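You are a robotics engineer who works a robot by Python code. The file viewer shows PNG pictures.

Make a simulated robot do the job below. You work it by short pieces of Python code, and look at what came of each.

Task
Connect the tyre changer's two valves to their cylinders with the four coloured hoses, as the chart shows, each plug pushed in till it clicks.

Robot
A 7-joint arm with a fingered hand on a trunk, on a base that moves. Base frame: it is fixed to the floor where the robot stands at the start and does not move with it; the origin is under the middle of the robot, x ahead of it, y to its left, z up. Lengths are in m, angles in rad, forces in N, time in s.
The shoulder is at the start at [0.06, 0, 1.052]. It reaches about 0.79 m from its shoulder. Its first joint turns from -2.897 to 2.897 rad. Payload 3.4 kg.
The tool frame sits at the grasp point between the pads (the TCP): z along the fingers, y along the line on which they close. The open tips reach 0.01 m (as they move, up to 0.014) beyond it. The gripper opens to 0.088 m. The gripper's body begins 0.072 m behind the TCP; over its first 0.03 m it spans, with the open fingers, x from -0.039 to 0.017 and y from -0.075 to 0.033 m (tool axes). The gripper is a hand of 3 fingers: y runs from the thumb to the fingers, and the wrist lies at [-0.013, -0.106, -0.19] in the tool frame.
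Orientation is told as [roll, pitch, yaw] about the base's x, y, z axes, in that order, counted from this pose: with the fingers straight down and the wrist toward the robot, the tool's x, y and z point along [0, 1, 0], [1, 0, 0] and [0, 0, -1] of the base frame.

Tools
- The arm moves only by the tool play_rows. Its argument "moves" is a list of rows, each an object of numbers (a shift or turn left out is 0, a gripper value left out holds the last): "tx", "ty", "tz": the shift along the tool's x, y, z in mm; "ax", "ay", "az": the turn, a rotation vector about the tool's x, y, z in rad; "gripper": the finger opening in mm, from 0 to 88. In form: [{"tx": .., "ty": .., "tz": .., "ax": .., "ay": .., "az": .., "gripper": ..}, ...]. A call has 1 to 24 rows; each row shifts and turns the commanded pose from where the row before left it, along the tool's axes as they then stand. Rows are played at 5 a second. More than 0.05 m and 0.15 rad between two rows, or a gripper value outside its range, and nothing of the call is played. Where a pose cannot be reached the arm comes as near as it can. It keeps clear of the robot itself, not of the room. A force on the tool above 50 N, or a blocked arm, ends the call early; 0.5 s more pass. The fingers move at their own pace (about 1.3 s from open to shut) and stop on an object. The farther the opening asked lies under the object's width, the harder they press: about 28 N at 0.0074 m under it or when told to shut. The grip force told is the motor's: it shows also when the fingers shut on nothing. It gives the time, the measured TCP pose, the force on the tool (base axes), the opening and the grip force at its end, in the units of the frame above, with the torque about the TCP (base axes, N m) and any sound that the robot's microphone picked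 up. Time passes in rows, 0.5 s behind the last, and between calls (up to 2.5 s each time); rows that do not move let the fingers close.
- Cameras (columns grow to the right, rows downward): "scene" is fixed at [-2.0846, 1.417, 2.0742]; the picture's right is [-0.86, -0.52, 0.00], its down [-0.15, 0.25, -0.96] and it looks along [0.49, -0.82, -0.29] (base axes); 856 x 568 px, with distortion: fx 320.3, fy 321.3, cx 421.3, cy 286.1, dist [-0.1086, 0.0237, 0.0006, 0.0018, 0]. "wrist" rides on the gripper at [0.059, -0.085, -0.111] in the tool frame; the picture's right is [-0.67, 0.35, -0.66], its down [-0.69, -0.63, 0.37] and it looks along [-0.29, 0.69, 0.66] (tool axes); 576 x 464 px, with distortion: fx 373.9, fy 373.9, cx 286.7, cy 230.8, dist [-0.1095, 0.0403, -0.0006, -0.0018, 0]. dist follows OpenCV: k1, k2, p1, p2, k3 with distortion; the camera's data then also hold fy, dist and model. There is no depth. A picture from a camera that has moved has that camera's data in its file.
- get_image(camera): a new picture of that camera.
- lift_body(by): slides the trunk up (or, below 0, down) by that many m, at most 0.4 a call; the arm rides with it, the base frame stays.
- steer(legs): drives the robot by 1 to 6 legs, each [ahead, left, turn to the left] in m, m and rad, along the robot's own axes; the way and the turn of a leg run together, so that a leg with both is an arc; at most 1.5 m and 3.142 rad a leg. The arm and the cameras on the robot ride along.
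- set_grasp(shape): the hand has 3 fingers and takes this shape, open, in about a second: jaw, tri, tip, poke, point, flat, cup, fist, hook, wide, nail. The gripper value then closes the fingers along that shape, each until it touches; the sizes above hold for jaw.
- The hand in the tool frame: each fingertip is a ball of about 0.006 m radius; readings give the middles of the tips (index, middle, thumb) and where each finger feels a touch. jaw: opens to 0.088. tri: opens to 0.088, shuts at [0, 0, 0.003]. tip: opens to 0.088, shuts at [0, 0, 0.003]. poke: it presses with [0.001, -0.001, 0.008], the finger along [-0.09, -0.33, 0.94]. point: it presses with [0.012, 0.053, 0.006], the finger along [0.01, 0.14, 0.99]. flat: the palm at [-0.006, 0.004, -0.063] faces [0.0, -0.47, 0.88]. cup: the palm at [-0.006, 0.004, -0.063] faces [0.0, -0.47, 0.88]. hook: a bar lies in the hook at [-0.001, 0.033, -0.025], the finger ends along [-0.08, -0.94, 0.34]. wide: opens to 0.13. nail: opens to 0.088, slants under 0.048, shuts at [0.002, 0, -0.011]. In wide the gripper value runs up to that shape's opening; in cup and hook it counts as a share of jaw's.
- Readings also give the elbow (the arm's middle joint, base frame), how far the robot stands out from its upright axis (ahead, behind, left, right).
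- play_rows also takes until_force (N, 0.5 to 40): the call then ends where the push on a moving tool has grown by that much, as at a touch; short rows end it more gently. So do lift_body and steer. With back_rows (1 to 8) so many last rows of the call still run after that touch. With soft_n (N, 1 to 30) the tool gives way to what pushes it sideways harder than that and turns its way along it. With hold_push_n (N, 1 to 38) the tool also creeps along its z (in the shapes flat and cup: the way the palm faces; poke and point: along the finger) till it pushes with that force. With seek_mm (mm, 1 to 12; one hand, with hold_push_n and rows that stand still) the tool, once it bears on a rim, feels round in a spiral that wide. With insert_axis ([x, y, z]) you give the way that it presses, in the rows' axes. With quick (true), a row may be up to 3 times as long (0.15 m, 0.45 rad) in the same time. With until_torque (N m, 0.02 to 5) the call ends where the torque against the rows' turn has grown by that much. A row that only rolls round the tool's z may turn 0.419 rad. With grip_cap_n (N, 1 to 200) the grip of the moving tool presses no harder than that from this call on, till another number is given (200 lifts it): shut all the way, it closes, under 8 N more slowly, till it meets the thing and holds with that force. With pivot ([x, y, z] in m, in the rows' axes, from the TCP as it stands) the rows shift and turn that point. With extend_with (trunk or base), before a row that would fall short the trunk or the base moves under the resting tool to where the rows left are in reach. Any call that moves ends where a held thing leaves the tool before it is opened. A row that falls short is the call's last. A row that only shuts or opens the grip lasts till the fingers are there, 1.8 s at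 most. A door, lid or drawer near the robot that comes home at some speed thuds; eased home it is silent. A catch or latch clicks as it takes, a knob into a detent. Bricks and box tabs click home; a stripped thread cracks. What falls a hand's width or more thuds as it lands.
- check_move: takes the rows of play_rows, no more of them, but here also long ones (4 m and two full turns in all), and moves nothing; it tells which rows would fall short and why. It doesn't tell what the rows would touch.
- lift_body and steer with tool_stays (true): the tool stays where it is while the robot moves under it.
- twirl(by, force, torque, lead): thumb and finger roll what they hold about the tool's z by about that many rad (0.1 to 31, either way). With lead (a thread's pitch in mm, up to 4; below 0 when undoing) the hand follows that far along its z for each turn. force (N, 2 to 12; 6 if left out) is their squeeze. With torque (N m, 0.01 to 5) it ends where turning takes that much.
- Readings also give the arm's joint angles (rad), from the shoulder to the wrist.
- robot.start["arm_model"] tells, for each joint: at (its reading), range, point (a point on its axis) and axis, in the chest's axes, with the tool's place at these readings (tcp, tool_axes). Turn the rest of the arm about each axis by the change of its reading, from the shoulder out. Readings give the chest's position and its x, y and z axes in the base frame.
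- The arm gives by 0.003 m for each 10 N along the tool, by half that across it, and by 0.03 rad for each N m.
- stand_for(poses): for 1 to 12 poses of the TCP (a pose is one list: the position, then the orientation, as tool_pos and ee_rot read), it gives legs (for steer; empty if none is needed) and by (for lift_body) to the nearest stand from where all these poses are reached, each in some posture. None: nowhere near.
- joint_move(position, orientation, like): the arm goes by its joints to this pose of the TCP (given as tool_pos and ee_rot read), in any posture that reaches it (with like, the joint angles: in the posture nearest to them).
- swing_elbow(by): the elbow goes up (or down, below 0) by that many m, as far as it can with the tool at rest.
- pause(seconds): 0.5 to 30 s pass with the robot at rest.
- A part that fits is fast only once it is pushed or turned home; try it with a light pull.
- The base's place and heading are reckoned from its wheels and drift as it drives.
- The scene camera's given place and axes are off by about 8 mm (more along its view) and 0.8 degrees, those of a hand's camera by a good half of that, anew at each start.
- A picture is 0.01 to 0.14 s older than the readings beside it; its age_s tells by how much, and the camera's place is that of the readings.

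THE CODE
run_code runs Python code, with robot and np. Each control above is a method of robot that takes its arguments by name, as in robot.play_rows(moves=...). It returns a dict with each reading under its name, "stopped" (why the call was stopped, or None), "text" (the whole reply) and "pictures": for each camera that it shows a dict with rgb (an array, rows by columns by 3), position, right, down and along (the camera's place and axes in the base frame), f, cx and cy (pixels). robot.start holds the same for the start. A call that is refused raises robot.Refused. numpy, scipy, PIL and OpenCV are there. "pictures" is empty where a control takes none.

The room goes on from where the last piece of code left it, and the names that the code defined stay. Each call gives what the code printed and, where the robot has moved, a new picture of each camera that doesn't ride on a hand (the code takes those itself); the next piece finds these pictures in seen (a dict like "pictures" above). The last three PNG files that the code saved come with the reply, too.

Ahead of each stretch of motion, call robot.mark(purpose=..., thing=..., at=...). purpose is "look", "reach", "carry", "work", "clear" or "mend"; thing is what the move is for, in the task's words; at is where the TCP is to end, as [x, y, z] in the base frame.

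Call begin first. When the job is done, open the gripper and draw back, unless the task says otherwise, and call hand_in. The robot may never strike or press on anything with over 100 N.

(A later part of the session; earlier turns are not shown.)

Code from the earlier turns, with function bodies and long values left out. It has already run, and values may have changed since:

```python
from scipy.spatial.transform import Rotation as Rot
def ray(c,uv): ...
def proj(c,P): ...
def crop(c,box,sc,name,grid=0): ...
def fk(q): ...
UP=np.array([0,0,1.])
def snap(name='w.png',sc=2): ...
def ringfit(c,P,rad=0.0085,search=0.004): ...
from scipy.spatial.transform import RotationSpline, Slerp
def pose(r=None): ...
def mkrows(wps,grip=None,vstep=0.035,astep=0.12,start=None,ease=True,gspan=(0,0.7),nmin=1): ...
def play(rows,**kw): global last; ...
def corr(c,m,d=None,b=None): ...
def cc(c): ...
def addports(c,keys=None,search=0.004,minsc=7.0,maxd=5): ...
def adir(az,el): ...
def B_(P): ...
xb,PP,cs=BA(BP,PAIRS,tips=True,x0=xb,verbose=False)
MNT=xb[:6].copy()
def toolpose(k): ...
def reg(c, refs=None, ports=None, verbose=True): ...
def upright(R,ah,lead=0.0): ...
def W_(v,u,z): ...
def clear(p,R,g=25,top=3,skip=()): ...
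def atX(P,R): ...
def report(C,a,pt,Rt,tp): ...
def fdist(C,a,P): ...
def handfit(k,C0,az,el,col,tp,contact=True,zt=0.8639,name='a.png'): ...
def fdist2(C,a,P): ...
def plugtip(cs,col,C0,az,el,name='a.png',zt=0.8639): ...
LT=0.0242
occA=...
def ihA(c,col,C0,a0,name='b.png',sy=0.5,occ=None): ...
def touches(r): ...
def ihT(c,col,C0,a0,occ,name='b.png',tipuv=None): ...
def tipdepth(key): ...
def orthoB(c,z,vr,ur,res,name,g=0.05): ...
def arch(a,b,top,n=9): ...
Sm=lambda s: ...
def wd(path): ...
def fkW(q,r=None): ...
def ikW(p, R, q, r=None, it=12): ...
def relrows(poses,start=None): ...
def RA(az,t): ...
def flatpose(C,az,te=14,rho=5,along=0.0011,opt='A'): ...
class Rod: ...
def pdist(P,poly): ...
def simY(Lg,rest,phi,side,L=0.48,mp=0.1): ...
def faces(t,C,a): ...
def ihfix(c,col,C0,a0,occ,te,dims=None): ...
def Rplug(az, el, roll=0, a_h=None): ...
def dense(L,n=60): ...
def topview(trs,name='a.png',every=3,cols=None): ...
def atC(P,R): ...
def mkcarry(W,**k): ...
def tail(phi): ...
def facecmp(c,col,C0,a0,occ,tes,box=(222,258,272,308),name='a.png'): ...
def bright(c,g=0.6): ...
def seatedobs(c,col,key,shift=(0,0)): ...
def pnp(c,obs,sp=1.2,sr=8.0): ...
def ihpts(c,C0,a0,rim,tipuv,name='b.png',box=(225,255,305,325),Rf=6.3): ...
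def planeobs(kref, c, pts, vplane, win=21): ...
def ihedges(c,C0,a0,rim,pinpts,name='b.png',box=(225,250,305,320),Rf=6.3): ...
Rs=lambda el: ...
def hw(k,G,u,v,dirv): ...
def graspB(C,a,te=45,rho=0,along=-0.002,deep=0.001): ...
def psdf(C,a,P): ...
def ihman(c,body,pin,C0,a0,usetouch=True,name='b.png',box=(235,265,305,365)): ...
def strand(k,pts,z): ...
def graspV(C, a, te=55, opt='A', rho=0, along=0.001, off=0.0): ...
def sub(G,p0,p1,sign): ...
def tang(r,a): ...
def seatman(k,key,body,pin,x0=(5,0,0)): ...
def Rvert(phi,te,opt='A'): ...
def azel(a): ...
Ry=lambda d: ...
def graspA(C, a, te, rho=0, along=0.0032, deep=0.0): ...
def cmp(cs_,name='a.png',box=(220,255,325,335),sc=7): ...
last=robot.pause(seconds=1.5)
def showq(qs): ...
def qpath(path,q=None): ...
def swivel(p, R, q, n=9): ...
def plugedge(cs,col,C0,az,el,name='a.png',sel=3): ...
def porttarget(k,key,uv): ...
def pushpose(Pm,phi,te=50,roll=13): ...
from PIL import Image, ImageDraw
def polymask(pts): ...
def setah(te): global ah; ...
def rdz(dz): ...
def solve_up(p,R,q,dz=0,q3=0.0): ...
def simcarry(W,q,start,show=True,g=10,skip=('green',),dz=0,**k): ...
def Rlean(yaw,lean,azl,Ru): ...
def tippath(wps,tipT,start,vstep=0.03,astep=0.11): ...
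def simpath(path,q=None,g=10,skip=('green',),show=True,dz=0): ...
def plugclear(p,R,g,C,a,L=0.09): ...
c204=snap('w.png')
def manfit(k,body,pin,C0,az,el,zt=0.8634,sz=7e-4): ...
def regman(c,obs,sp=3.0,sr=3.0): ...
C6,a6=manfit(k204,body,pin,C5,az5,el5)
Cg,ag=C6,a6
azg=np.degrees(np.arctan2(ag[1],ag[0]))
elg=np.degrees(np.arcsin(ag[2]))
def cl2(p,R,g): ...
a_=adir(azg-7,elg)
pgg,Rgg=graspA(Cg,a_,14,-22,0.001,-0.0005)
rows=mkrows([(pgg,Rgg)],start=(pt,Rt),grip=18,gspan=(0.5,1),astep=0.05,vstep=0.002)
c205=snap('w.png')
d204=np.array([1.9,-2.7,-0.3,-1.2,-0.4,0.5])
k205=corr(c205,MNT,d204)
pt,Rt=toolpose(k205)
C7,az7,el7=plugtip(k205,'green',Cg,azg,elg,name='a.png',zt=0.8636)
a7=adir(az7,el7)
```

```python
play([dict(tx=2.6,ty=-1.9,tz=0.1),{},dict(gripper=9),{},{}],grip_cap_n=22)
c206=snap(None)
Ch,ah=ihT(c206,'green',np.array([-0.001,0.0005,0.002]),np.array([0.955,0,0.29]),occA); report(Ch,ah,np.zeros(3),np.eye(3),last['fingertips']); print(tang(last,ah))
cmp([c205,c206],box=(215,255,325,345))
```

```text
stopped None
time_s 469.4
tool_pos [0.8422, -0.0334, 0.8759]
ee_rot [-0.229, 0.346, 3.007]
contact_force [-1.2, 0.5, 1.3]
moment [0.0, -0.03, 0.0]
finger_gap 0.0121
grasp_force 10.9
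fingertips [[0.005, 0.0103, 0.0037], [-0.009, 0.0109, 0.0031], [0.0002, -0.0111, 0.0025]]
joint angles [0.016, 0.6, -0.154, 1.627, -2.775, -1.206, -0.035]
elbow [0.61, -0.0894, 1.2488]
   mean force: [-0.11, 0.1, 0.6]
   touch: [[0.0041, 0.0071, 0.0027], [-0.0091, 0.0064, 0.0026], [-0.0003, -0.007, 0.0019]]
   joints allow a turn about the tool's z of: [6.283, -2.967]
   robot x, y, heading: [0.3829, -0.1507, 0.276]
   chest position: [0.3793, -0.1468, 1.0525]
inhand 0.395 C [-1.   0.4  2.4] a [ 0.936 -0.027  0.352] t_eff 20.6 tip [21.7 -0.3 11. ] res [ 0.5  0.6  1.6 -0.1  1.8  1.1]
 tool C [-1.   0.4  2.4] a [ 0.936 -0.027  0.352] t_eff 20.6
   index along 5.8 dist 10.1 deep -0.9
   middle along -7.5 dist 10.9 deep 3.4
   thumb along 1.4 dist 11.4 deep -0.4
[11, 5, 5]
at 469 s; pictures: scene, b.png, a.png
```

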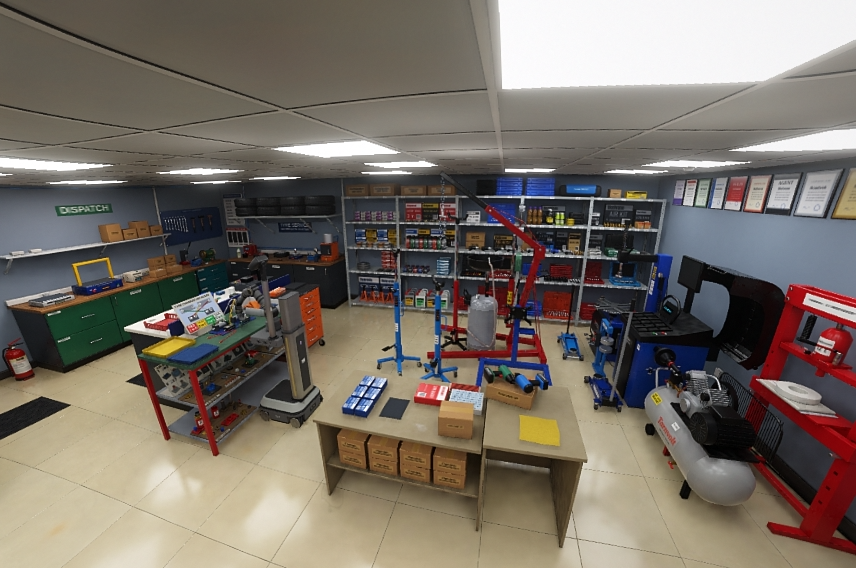

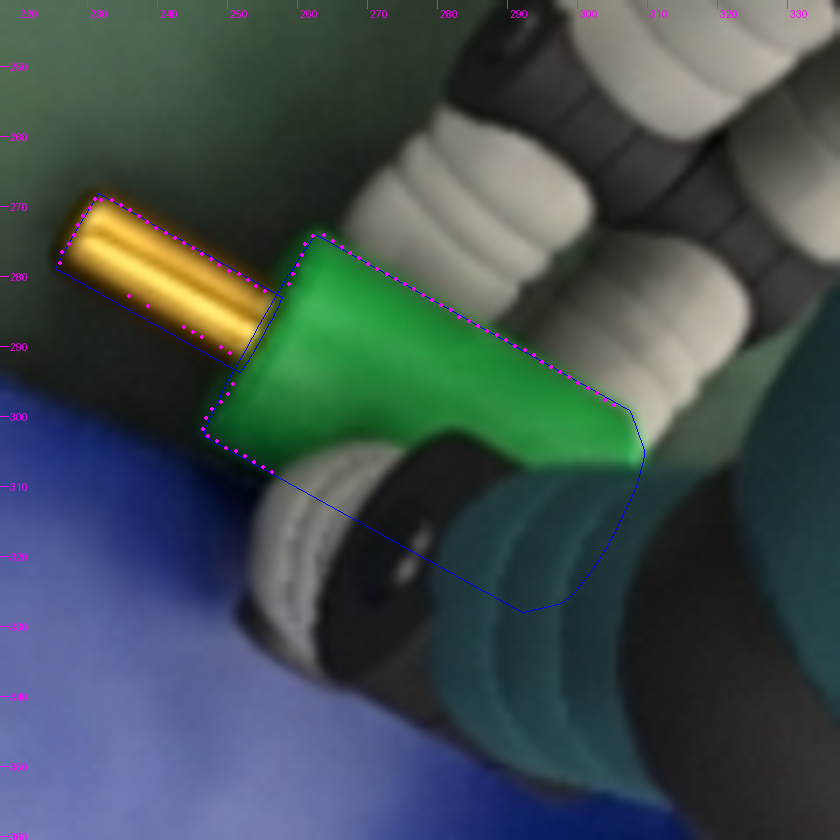

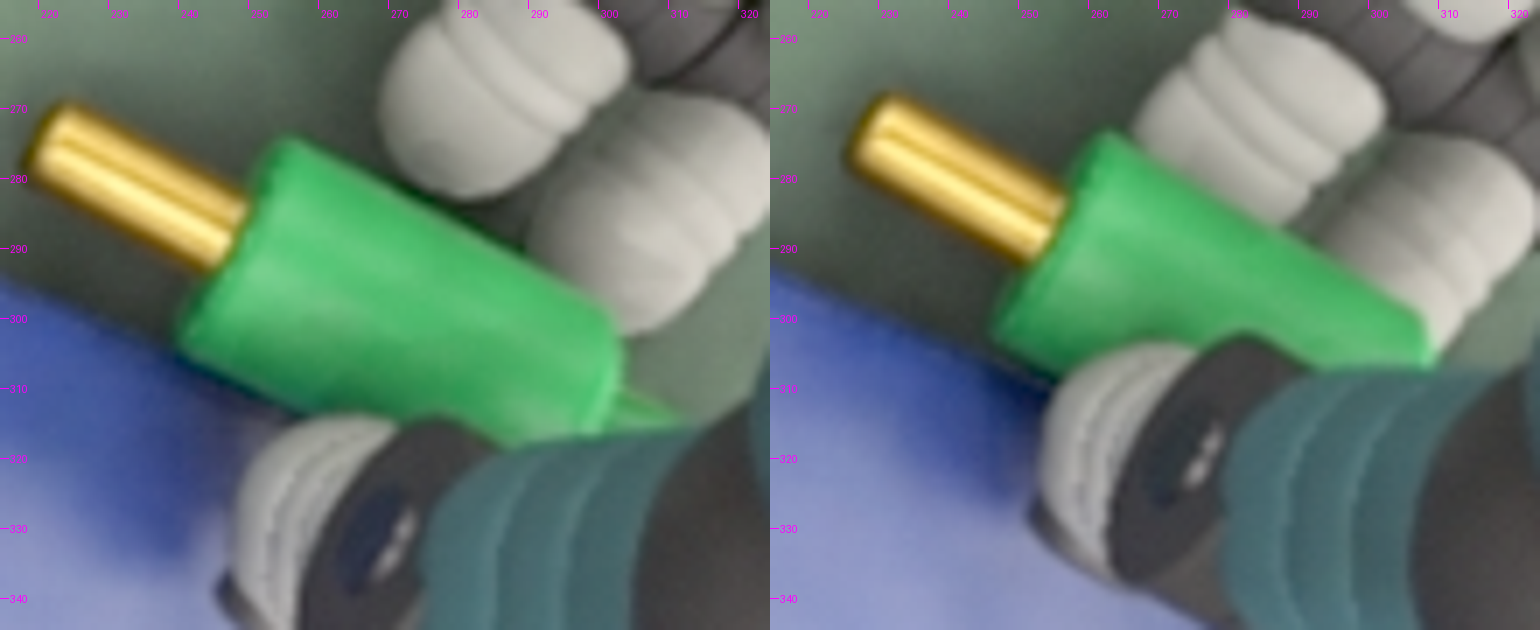

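```python
pt=pose()[0]+W_(0.0012,-0.002,0); Rt=pose()[1]
setah(21)
def Cfor(key,az,el,h):
    return B_(PP[key]+UP*h-LT*adir(az+16,el))
Wg=[(0.80,-0.268,0.896,250,-33,36),(0.806,-0.292,0.936,250,-46,53),(0.84,-0.322,0.944,252,-62,64),tuple(Cfor('p3',255,-76,0.008))+(255,-76,70)]
print(azel(Rt@ah),Rot.from_matrix(Rplug(*azel(Rt@ah),22).T@Rt).magnitude())
rows,path=mkcarry(Wg,vstep=0.03,astep=0.13); print(len(rows)); qe=simpath(path)
Rv=Rplug(185,-90,0); pv=PP['p3']+UP*(LT-0.007)-Rv@Ch; mkrows([(pv,Rv)],start=path[-1]); simpath(mkrows.path,qe)
print('cam z over valve',(path[-1][0]+path[-1][1]@np.array([0.059,-0.085,-0.111]))[2]-0.9046)
```

```text
(-100, -31) 0.027867259205787965
12
[ 0.8006 -0.2661  0.8785] [ 0.02  0.56 -0.16  1.68 -2.76 -1.16 -0.02] 0.0 0.0 dq 0.05 [(3.2, 'table', 'index'), (6.4, 'plate', 'thumb')]
[ 0.7994 -0.2665  0.8844] [ 0.01  0.5  -0.17  1.76 -2.72 -1.07  0.03] 0.0 0.0 dq 0.09 [(8.6, 'table', 'index'), (12.0, 'plate', 'middle')]
[ 0.7987 -0.2678  0.8928] [-0.    0.42 -0.18  1.85 -2.69 -0.98  0.08] 0.0 0.0 dq 0.1 [(16.5, 'table', 'index'), (17.6, 'plate', 'middle')]
[ 0.7983 -0.2704  0.9031] [ 0.01  0.34 -0.18  1.93 -2.63 -0.88  0.08] 0.0 0.0 dq 0.09 [(26.3, 'plate', 'index'), (26.3, 'table', 'index')]
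[ 0.7992 -0.2775  0.9184] [ 0.06  0.26 -0.17  2.01 -2.53 -0.82  0.01] 0.0 0.0 dq 0.1 [(36.5, 'V34', 'thumb'), (37.8, 'V12', 'middle')]
[ 0.8016 -0.2871  0.9325] [ 0.11  0.2  -0.17  2.08 -2.41 -0.77 -0.09] 0.0 0.0 dq 0.12 [(37.0, 'V34', 'thumb'), (47.6, 'V12', 'middle')]
[ 0.8065 -0.2965  0.939 ] [ 0.17  0.18 -0.16  2.12 -2.24 -0.74 -0.24] 0.0 0.0 dq 0.17 [(36.6, 'V34', 'index'), (46.1, 'sp34', 'index')]
[ 0.8198 -0.308   0.9427] [ 0.24  0.22 -0.16  2.11 -2.06 -0.78 -0.39] 0.0 0.0 dq 0.18 [(29.4, 'V34', 'index'), (39.3, 'sp34', 'index')]
[ 0.8347 -0.3199  0.9445] [ 0.3   0.28 -0.15  2.08 -1.89 -0.83 -0.52] 0.0 0.0 dq 0.17 [(26.1, 'V34', 'index'), (36.4, 'sp34', 'index')]
[ 0.8446 -0.3303  0.9434] [ 0.36  0.35 -0.15  2.05 -1.76 -0.92 -0.61] 0.0 0.0 dq 0.13 [(23.9, 'V34', 'index'), (35.4, 'sp34', 'index')]
[ 0.8514 -0.3386  0.9394] [ 0.41  0.42 -0.14  2.02 -1.67 -1.01 -0.67] 0.0 0.0 dq 0.09 [(20.7, 'V34', 'index'), (32.4, 'sp34', 'index')]
[ 0.8545 -0.3428  0.9364] [ 0.44  0.46 -0.14  2.   -1.63 -1.06 -0.69] 0.0 0.0 dq 0.05 [(18.2, 'V34', 'index'), (29.2, 'w4plug', 'thumb')]
[ 0.8543 -0.3435  0.9348] [ 0.45  0.48 -0.13  2.   -1.62 -1.09 -0.7 ] 0.0 0.0 dq 0.03 [(16.8, 'V34', 'index'), (27.6, 'w4plug', 'thumb')]
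[ 0.8539 -0.345   0.931 ] [ 0.48  0.52 -0.12  1.98 -1.59 -1.15 -0.71] 0.0 0.0 dq 0.06 [(13.7, 'V34', 'index'), (24.5, 'w4plug', 'thumb')]
[ 0.8535 -0.3464  0.9273] [ 0.5   0.57 -0.12  1.97 -1.57 -1.21 -0.72] 0.0 0.0 dq 0.06 [(10.6, 'V34', 'index'), (21.8, 'w4plug', 'thumb')]
[ 0.8531 -0.3479  0.9235] [ 0.53  0.61 -0.11  1.95 -1.55 -1.26 -0.73] 0.0 0.0 dq 0.06 [(7.5, 'V34', 'index'), (19.8, 'w4plug', 'thumb')]
[ 0.853  -0.3485  0.9219] [ 0.54  0.63 -0.1   1.94 -1.54 -1.29 -0.73] 0.0 0.0 dq 0.03 [(6.1, 'V34', 'index'), (18.7, 'table', 'cam')]
cam z over valve 0.044752563800255385
at 469 s; pictures: none, as the robot has not moved
```

```python
robot.mark(purpose='carry',thing='green hose plug',at=list(map(float,path[-1][0])))
play([dict(gripper=5.9)]+rows,grip_cap_n=17)
c207=snap('w.png'); addports(c207,['p3'],maxd=14,search=0.006); k207=reg(c207); pt,Rt=toolpose(k207)
if last['grasp_force']>3:
    C2,a2=ihT(c207,'green',Ch,ah,occA); print(tang(last,a2),azel(Rt@a2),'tip-port',B_(pt+Rt@(C2+LT*a2)-PP['p3'])*1e3)
cmp([c206,c207],box=(215,255,325,345))
```

```text
stopped None
time_s 472.6
tool_pos [0.9147, -0.0921, 0.9365]
ee_rot [-1.123, 0.207, 1.941]
contact_force [0.3, -0.8, -0.1]
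moment [-0.02, 0.03, 0.06]
finger_gap 0.0092
grasp_force 13.2
fingertips [[0.0042, 0.0081, 0.0034], [-0.009, 0.0109, 0.0031], [-0.0012, -0.0116, 0.0022]]
joint angles [0.387, 0.471, -0.185, 2.005, -1.611, -1.08, -0.7]
elbow [0.5885, -0.1545, 1.2708]
   touch: [[0.0062, 0.006, 0.0044], [-0.009, 0.0074, 0.003], [-0.0009, -0.0068, 0.0032]]
   joints allow a turn about the tool's z of: [6.283, -3.665]
   robot x, y, heading: [0.3829, -0.1507, 0.276]
   chest position: [0.3798, -0.1468, 1.0549]
p3 [212.8 262.3] [ 2.8 -1.7] 8.89 8.3 True
reg [-0.3 -0.   0.  -1.3 -1.5 -1.8] [88, 40, 24, 20] 1 tool [ 0.9153 -0.0921  0.9367] read [ 0.9147 -0.0921  0.9365]
inhand 0.573 C [-1.2 -0.2  2. ] a [ 0.974 -0.136  0.182] t_eff 10.6 tip [22.3 -3.5  6.4] res [-1.1  1.   0.7  0.5  1.5 -0.1]
[-16, 2, -11] (-122, -65) tip-port [-4.2 -1.4 10.3]
at 473 s; pictures: scene, w.png, b.png, a.png
```

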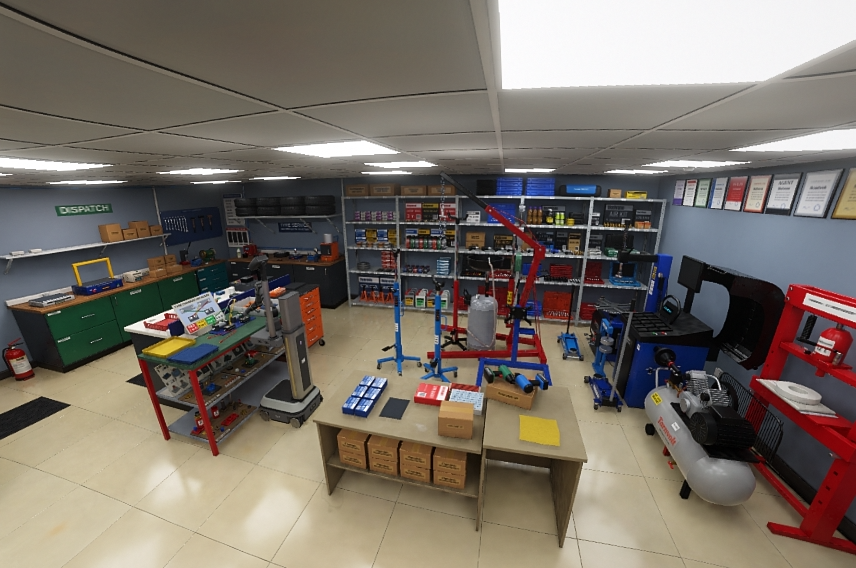

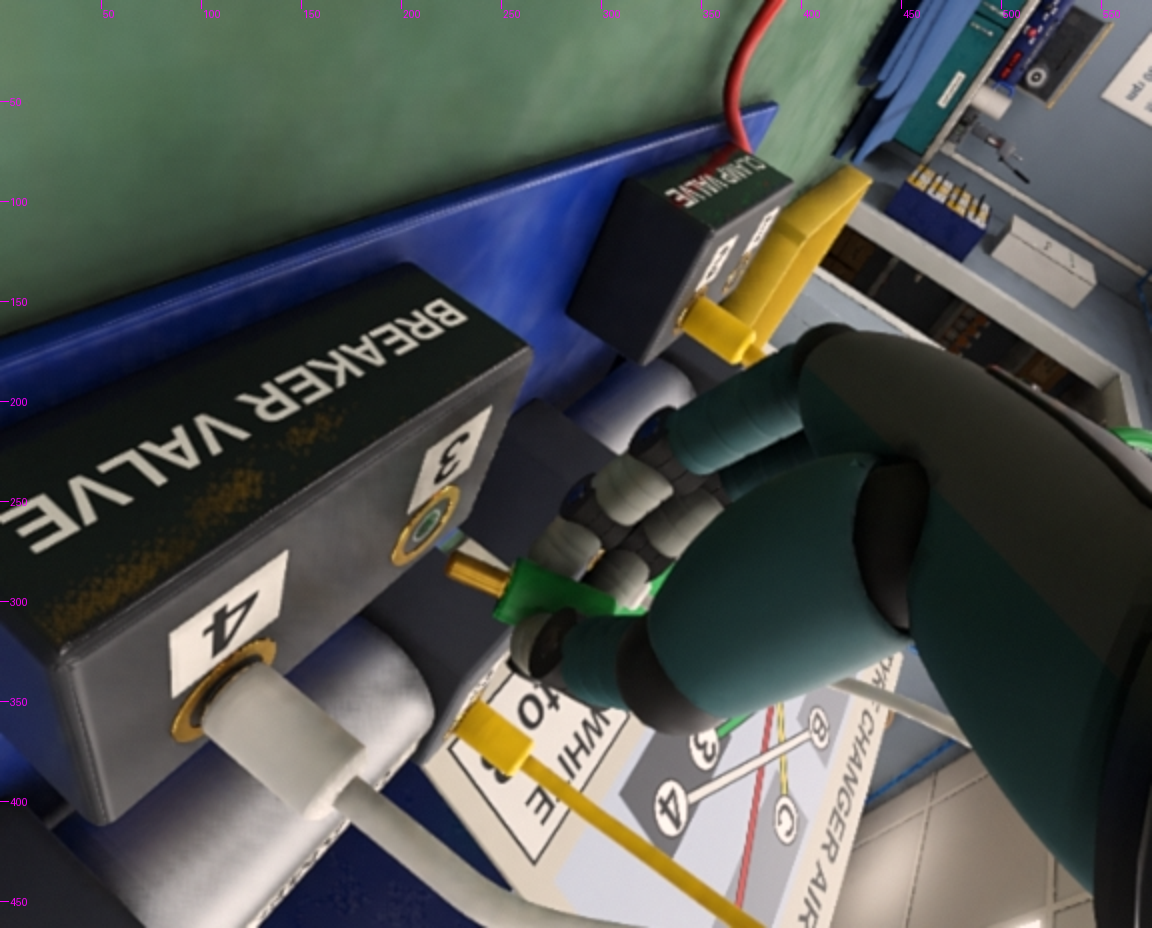

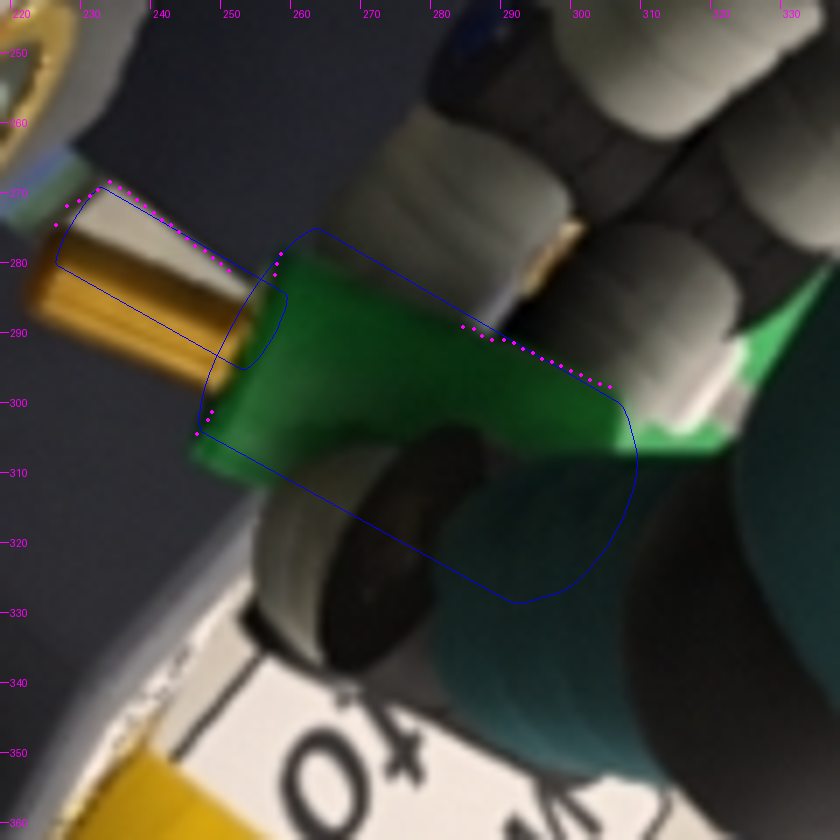

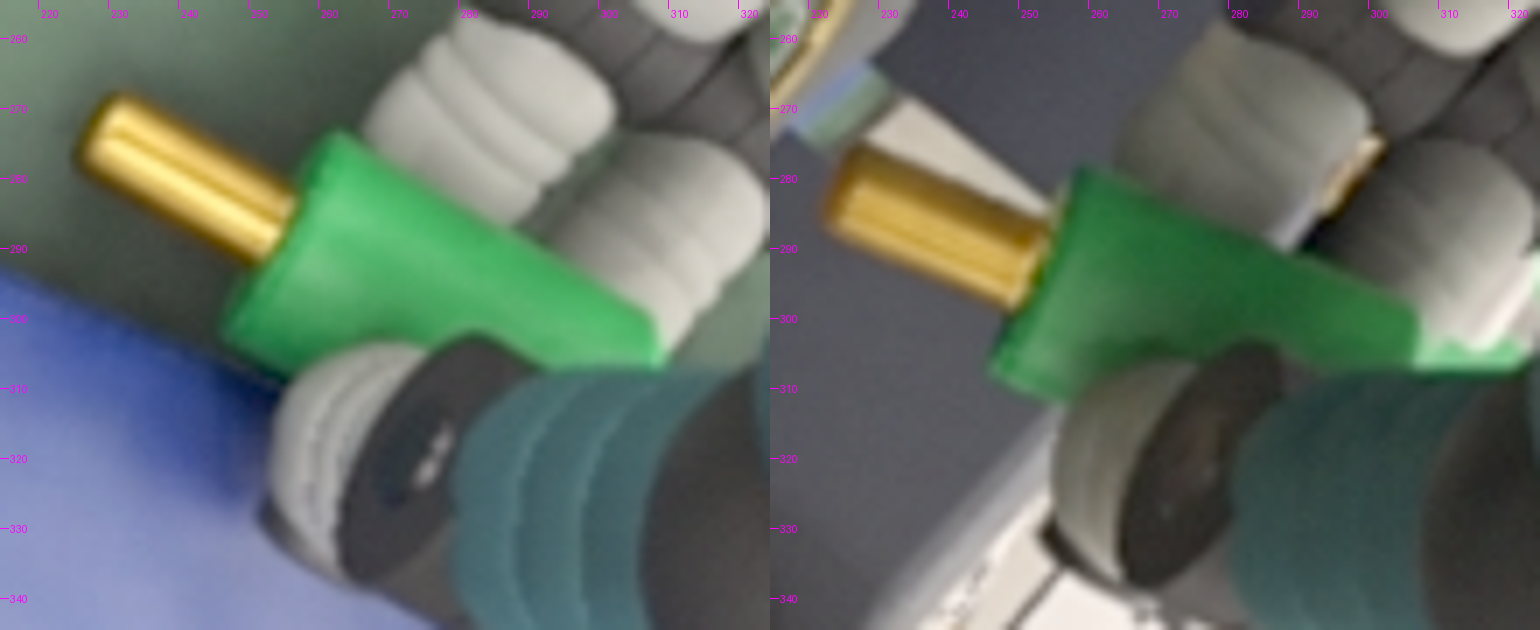

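```python
body=np.array([(260,277.9),(275.7,284),(290,290.4),(306,298.6),(307.4,304),(257.4,281.1),(246,306.9),(247.9,309.4),(255.7,312.6)])
pin=np.array([(229.3,274.9),(241.4,279.7),(253.6,285),(225,279),(222,285.4),(225,288.6),(237.1,293.7),(248.6,298.6)])
C2,a2=ihman(c207,body,pin,np.array([-0.001,-0.0005,0.0035]),np.array([0.92,-0.1,0.38]),name='b.png',box=(205,245,325,335))
report(C2,a2,np.zeros(3),np.eye(3),last['fingertips']); print(tang(last,a2),azel(Rt@a2),'tip-port',B_(pt+Rt@(C2+LT*a2)-PP['p3'])*1e3, proj(k207,PP['p3']))
# the same manual fit on the picture taken on the bench, for comparison
body0=np.array([(262.3,273.3),(275,280),(290,288.6),(307.5,299),(309.5,305),(259.5,277.5),(246,301.5),(250,305),(256,308)]); pin0=np.array([(231,267.8),(243,274.5),(255,281.5),(226.5,272),(225.2,277),(230,281.5),(240,287),(250,292.5)])
C0_,a0_=ihman(c206,body0,pin0,np.array([-0.001,0.0004,0.0024]),np.array([0.936,-0.027,0.352]),name='a.png',box=(205,245,325,335))
```

```text
C [-1.2  0.   3.4] a [ 0.899 -0.098  0.427] te 25.4 tip [20.6 -2.3 13.7] res [0.7 1.1 0.4] rms 1.77 sd [0.2 0.3 0.4 1.2 1.9]
 tool C [-1.2  0.   3.4] a [ 0.899 -0.098  0.427] t_eff 25.4
   index along 4.1 dist 8.8 deep -2.3
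   middle along -8.2 dist 10.6 deep 3.1
   thumb along 0.6 dist 11.7 deep -1.0
[-1, 1, -9] (-85, -72) tip-port [3.  0.1 8.5] [210.29415483 263.91939915]
C [-0.2 -0.1  1.7] a [ 0.922 -0.012  0.388] te 22.8 tip [22.1 -0.4 11.1] res [1.1 1.7 0.6] rms 0.87 sd [0.2 0.3 0.3 1.1 1.7]
at 473 s; pictures: b.png, a.png
```

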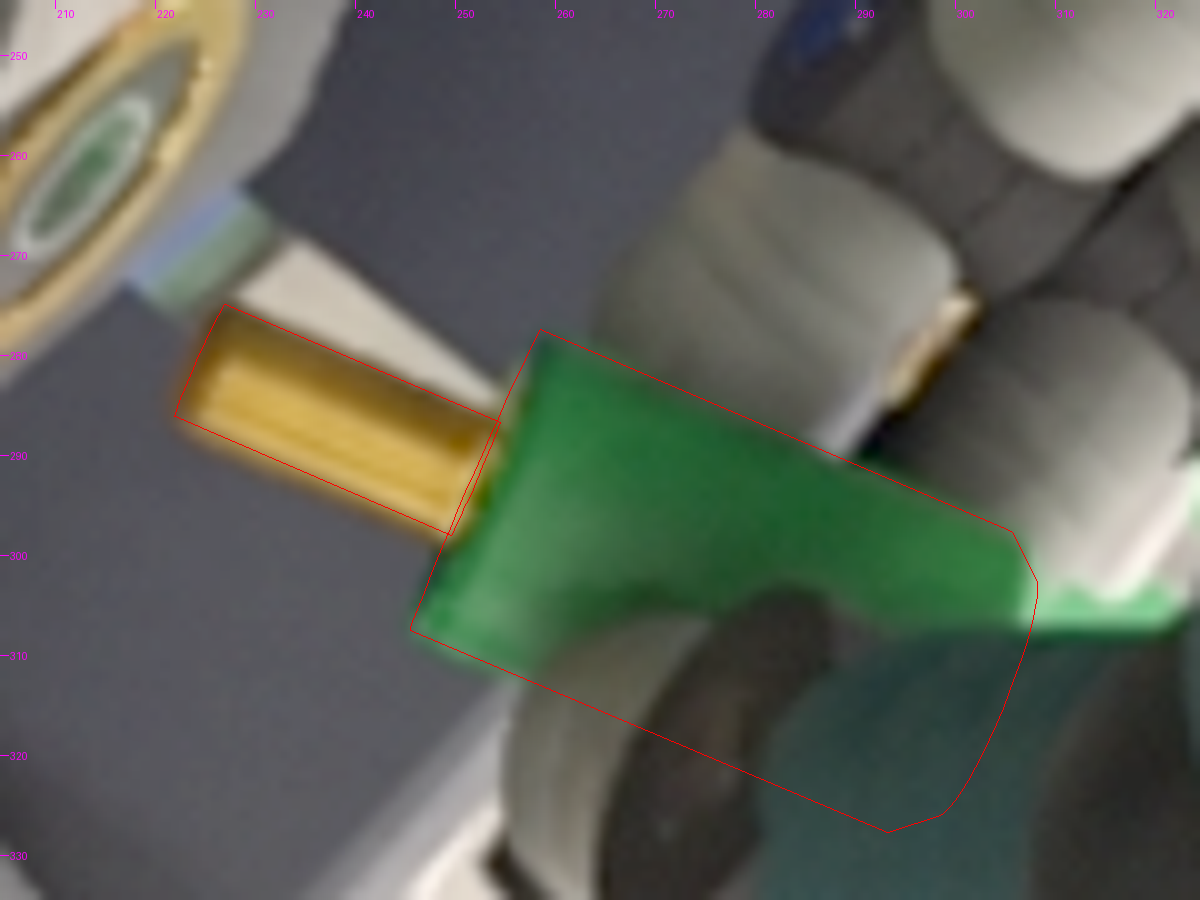

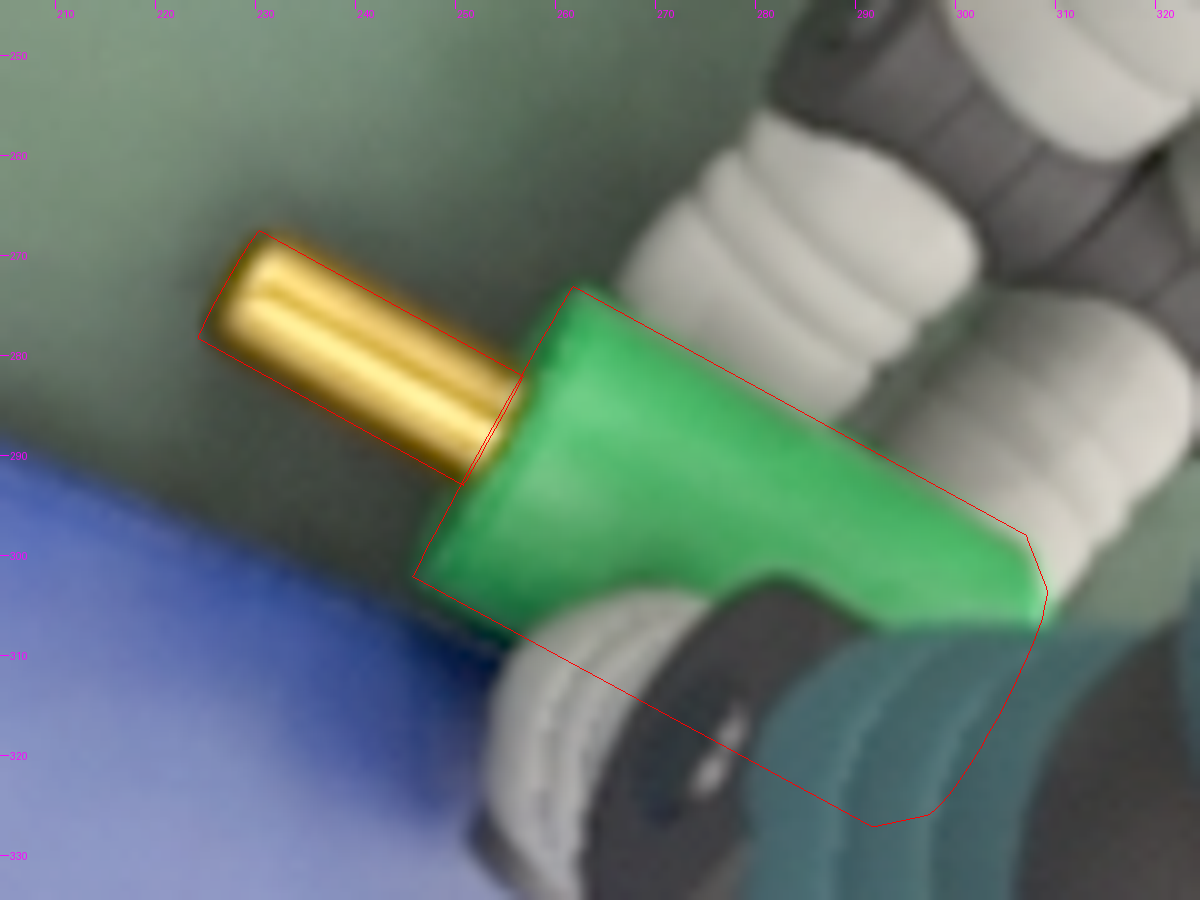

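```python
t=cc(c207); obs=[]
for key in ('p3','p4','p2','p1','C'):
    b=ringfit(t,PP[key],search=0.005); print(key,b[0].round(1),proj(k207,PP[key]).round(1),round(b[1],2),round(b[2],1)); obs.append((key,b))
def ringdraw(k,keys,name,half=34,sc=7):
    M=Image.new('RGB',(2*half*sc*min(len(keys),3),2*half*sc*((len(keys)+2)//3))); th=np.linspace(0,2*np.pi,60)
    for j,key in enumerate(keys):
        u=proj(k,PP[key]); bx=(int(u[0]-half),int(u[1]-half),int(u[0]+half),int(u[1]+half)); im=crop(bright(k),bx,sc,None,10); d=ImageDraw.Draw(im)
        for rr in (0.0097,0.0037):
            U=np.array([proj(k,PP[key]+rr*np.array([np.cos(t_),np.sin(t_),0])) for t_ in th]); d.line([((v[0]-bx[0]+.5)*sc,(v[1]-bx[1]+.5)*sc) for v in U],fill='red')
        M.paste(im,((j%3)*2*half*sc,(j//3)*2*half*sc))
    M.save(name)
ringdraw(k207,['p3','p4','p2','p1','C'],'a.png')
```

```text
p3 [212.8 262.3] [210.3 263.9] 8.89 8.3
p4 [112.5 344.2] [108.1 347.1] 9.05 7.4
p2 [367.9 162.4] [345.2 154.8] 0.0 12.9
p1 [406.8 127.4] [368.6 136. ] 19.58 12.1
C [247.9 360.9] [230.5 358. ] 0.0 13.2
at 473 s; pictures: a.png
```

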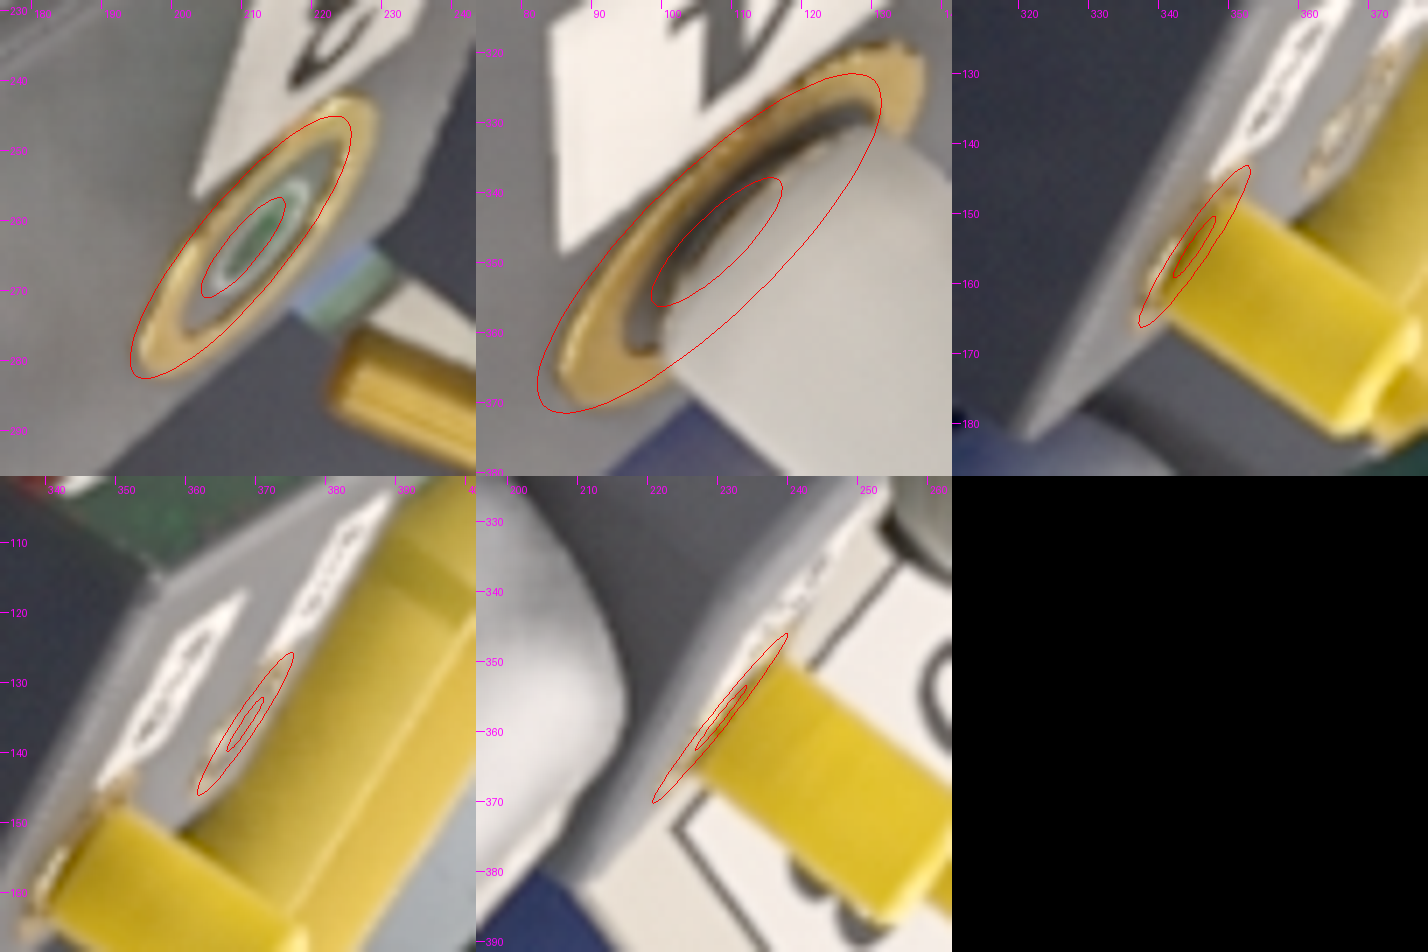

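```python
k207=regman(c207,[(PP['p3'],(212.8,262.3),0.4),(PP['p4'],(112.5,344.2),0.8),(PP['p2'],(344.3,154.8),0.8),(PP['p1'],(368.3,135.5),0.8),(PP['C'],(230.5,357.5),1.2)]); pt,Rt=toolpose(k207)
T3=porttarget(k207,'p3',np.array([212.8,262.3]))
print('tip-port',B_(pt+Rt@(C2+LT*a2)-T3)*1e3,azel(Rt@a2))
```

```text
d [ 0.2 -2.1 -0.2  1.5 -0.1  1. ] res [-0.4  0.1 -0.   0.   1.  -0.3 -0.3  0.6  1.  -0.6] tool-read [ 0.2 -1.9  0.2]
tip-port [ 2.7 -1.6  8.5] (-85, -73)
at 473 s; pictures: none, as the robot has not moved
```

```python
Ch,ah=C2,a2
tipT=Ch+LT*ah+np.array([-0.0003,-0.0006,0.0008]); ahp=(tipT-Ch)/np.linalg.norm(tipT-Ch)
Ru=upright(Rt,ahp); R=Slerp([0,1],Rot.from_matrix([Rt,Ru]))(0.6).as_matrix(); print(azel(R@ahp))
tip0=pt+Rt@tipT; tip1=T3+UP*0.0027; SL=Slerp([0,1],Rot.from_matrix([Rt,R]))
poses=[(tip0+(tip1-tip0)*w-SL(w).as_matrix()@tipT,SL(w).as_matrix()) for w in (0.55,1.0)]
robot.mark(purpose='work',thing='green hose plug into port 3',at=list(map(float,poses[-1][0]-UP*0.01)))
play(relrows(poses,start=(pt,Rt)))
c208=snap('w.png')
crop(bright(c208),(200,250,325,335),9,'a.png',5)
```

```text
(-79, -82)
stopped None
time_s 473.5
tool_pos [0.9129, -0.0974, 0.9317]
ee_rot [-1.105, 0.013, 1.943]
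contact_force [-0.1, -0.5, -0.2]
moment [-0.01, 0.02, 0.0]
finger_gap 0.0097
grasp_force 13.9
fingertips [[0.0042, 0.0081, 0.0034], [-0.009, 0.0109, 0.0031], [-0.0012, -0.0116, 0.0022]]
joint angles [0.45, 0.565, -0.175, 1.937, -1.606, -1.239, -0.593]
elbow [0.5986, -0.1631, 1.2579]
   touch: [[0.0039, 0.0055, 0.004], [-0.0102, 0.0066, 0.003], [-0.0008, -0.0058, 0.0025]]
   joints allow a turn about the tool's z of: [6.283, -4.363]
   robot x, y, heading: [0.3829, -0.1507, 0.276]
   chest position: [0.3799, -0.1469, 1.0549]
at 474 s; pictures: scene, w.png, a.png
```

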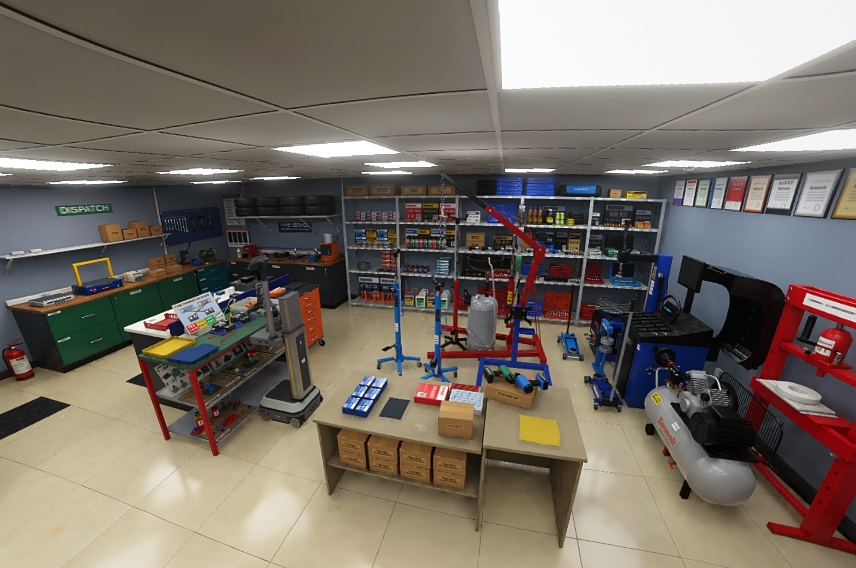

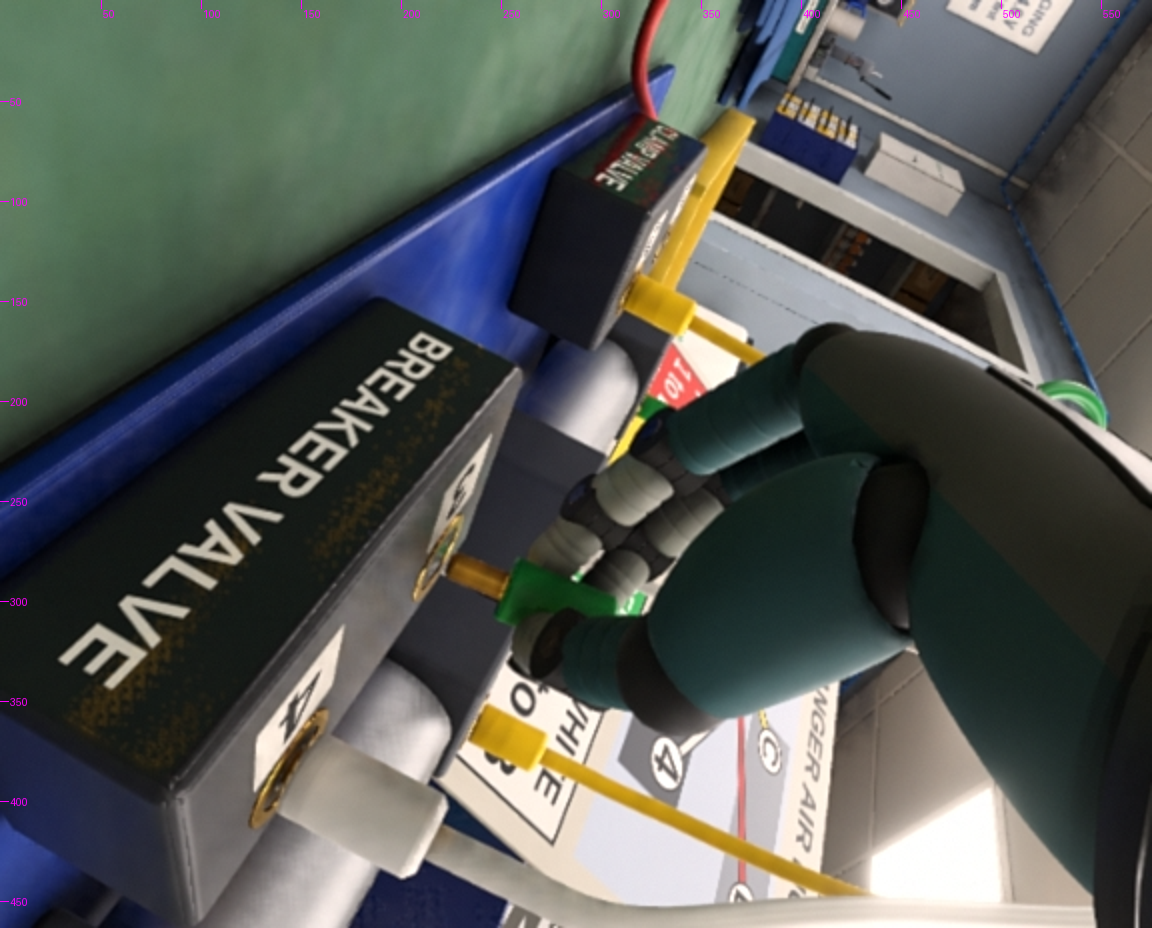

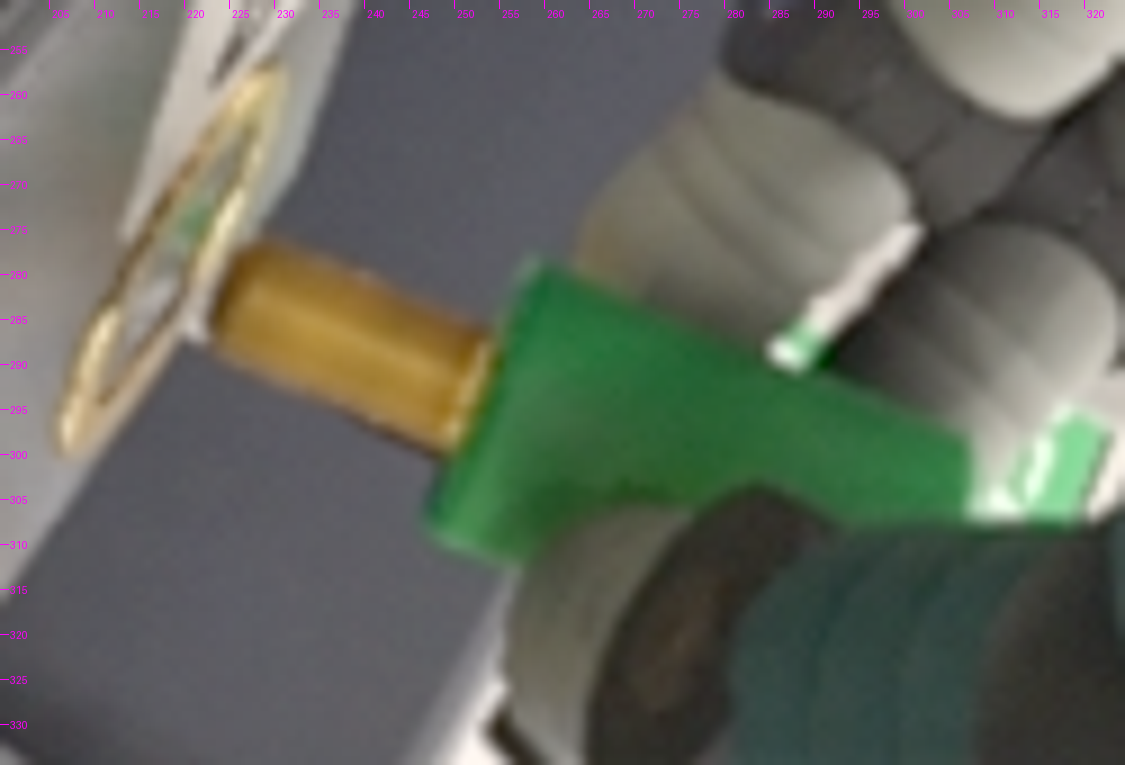

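```python
kk=corr(c208,MNT,np.array([0.2,-2.1,-0.2,1.5,-0.1,1.0])); print([(key,proj(kk,PP[key]).round(1)) for key in ('p3','p4','p2','C')])
b4=ringfit(kk,PP['p4'],search=0.003); b3=ringfit(kk,PP['p3'],search=0.003); print(b3,b4)
k208=regman(c208,[(PP['p3'],(218.2,278.3),0.4),(PP['p4'],b4[0],0.8)],sp=2.0,sr=2.0); pt,Rt=toolpose(k208)
ringdraw(k208,['p3','p4','p2','C'],'a.png',half=40,sc=6)
body=np.array([(260,278.2),(275,284.2),(290,290.3),(306,297.5),(307.6,304),(257.6,280.5),(246.3,307),(248.5,310),(256,312.8)])
pin=np.array([(229.5,275.6),(241,279.8),(253,285.4),(225.2,279.3),(222.6,286),(226,289.6),(237,294.8),(248.5,299.8)])
C3,a3=ihman(c208,body,pin,C2,a2,name='b.png',box=(205,245,325,335))
T3=porttarget(k208,'p3',np.array([218.2,278.3])); print('tip-port',B_(pt+Rt@(C3+LT*a3)-T3)*1e3,azel(Rt@a3),'view',B_(ray(k208,np.array([218.2,278.3]))))
```

```text
[('p3', array([215.7, 280.2])), ('p4', array([141.4, 384.3])), ('p2', array([312.8, 145.4])), ('C', array([235., 361.]))]
(array([218.80916808, 278.16500579]), np.float64(9.053181372785197), np.float64(7.216190756012615)) (array([144.78897613, 382.43509082]), np.float64(9.054441860701262), np.float64(7.1632806100690125))
d [ 1.3 -2.2 -0.7  0.3  0.1 -0.4] res [ 0.3  0.2 -0.5 -0.1] tool-read [ 0.7 -0.5  0.3]
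C [-1.  -0.8  2.2] a [ 0.945 -0.239  0.222] te 13.2 tip [21.9 -6.6  7.5] res [ 1.3 -0.9 -2.4] rms 1.89 sd [0.2 0.3 0.5 1.5 2.1]
tip-port [-6.6 -5.   4.5] (-127, -70) view [ 0.7758  0.6129 -0.1496]
at 474 s; pictures: a.png, b.png
```

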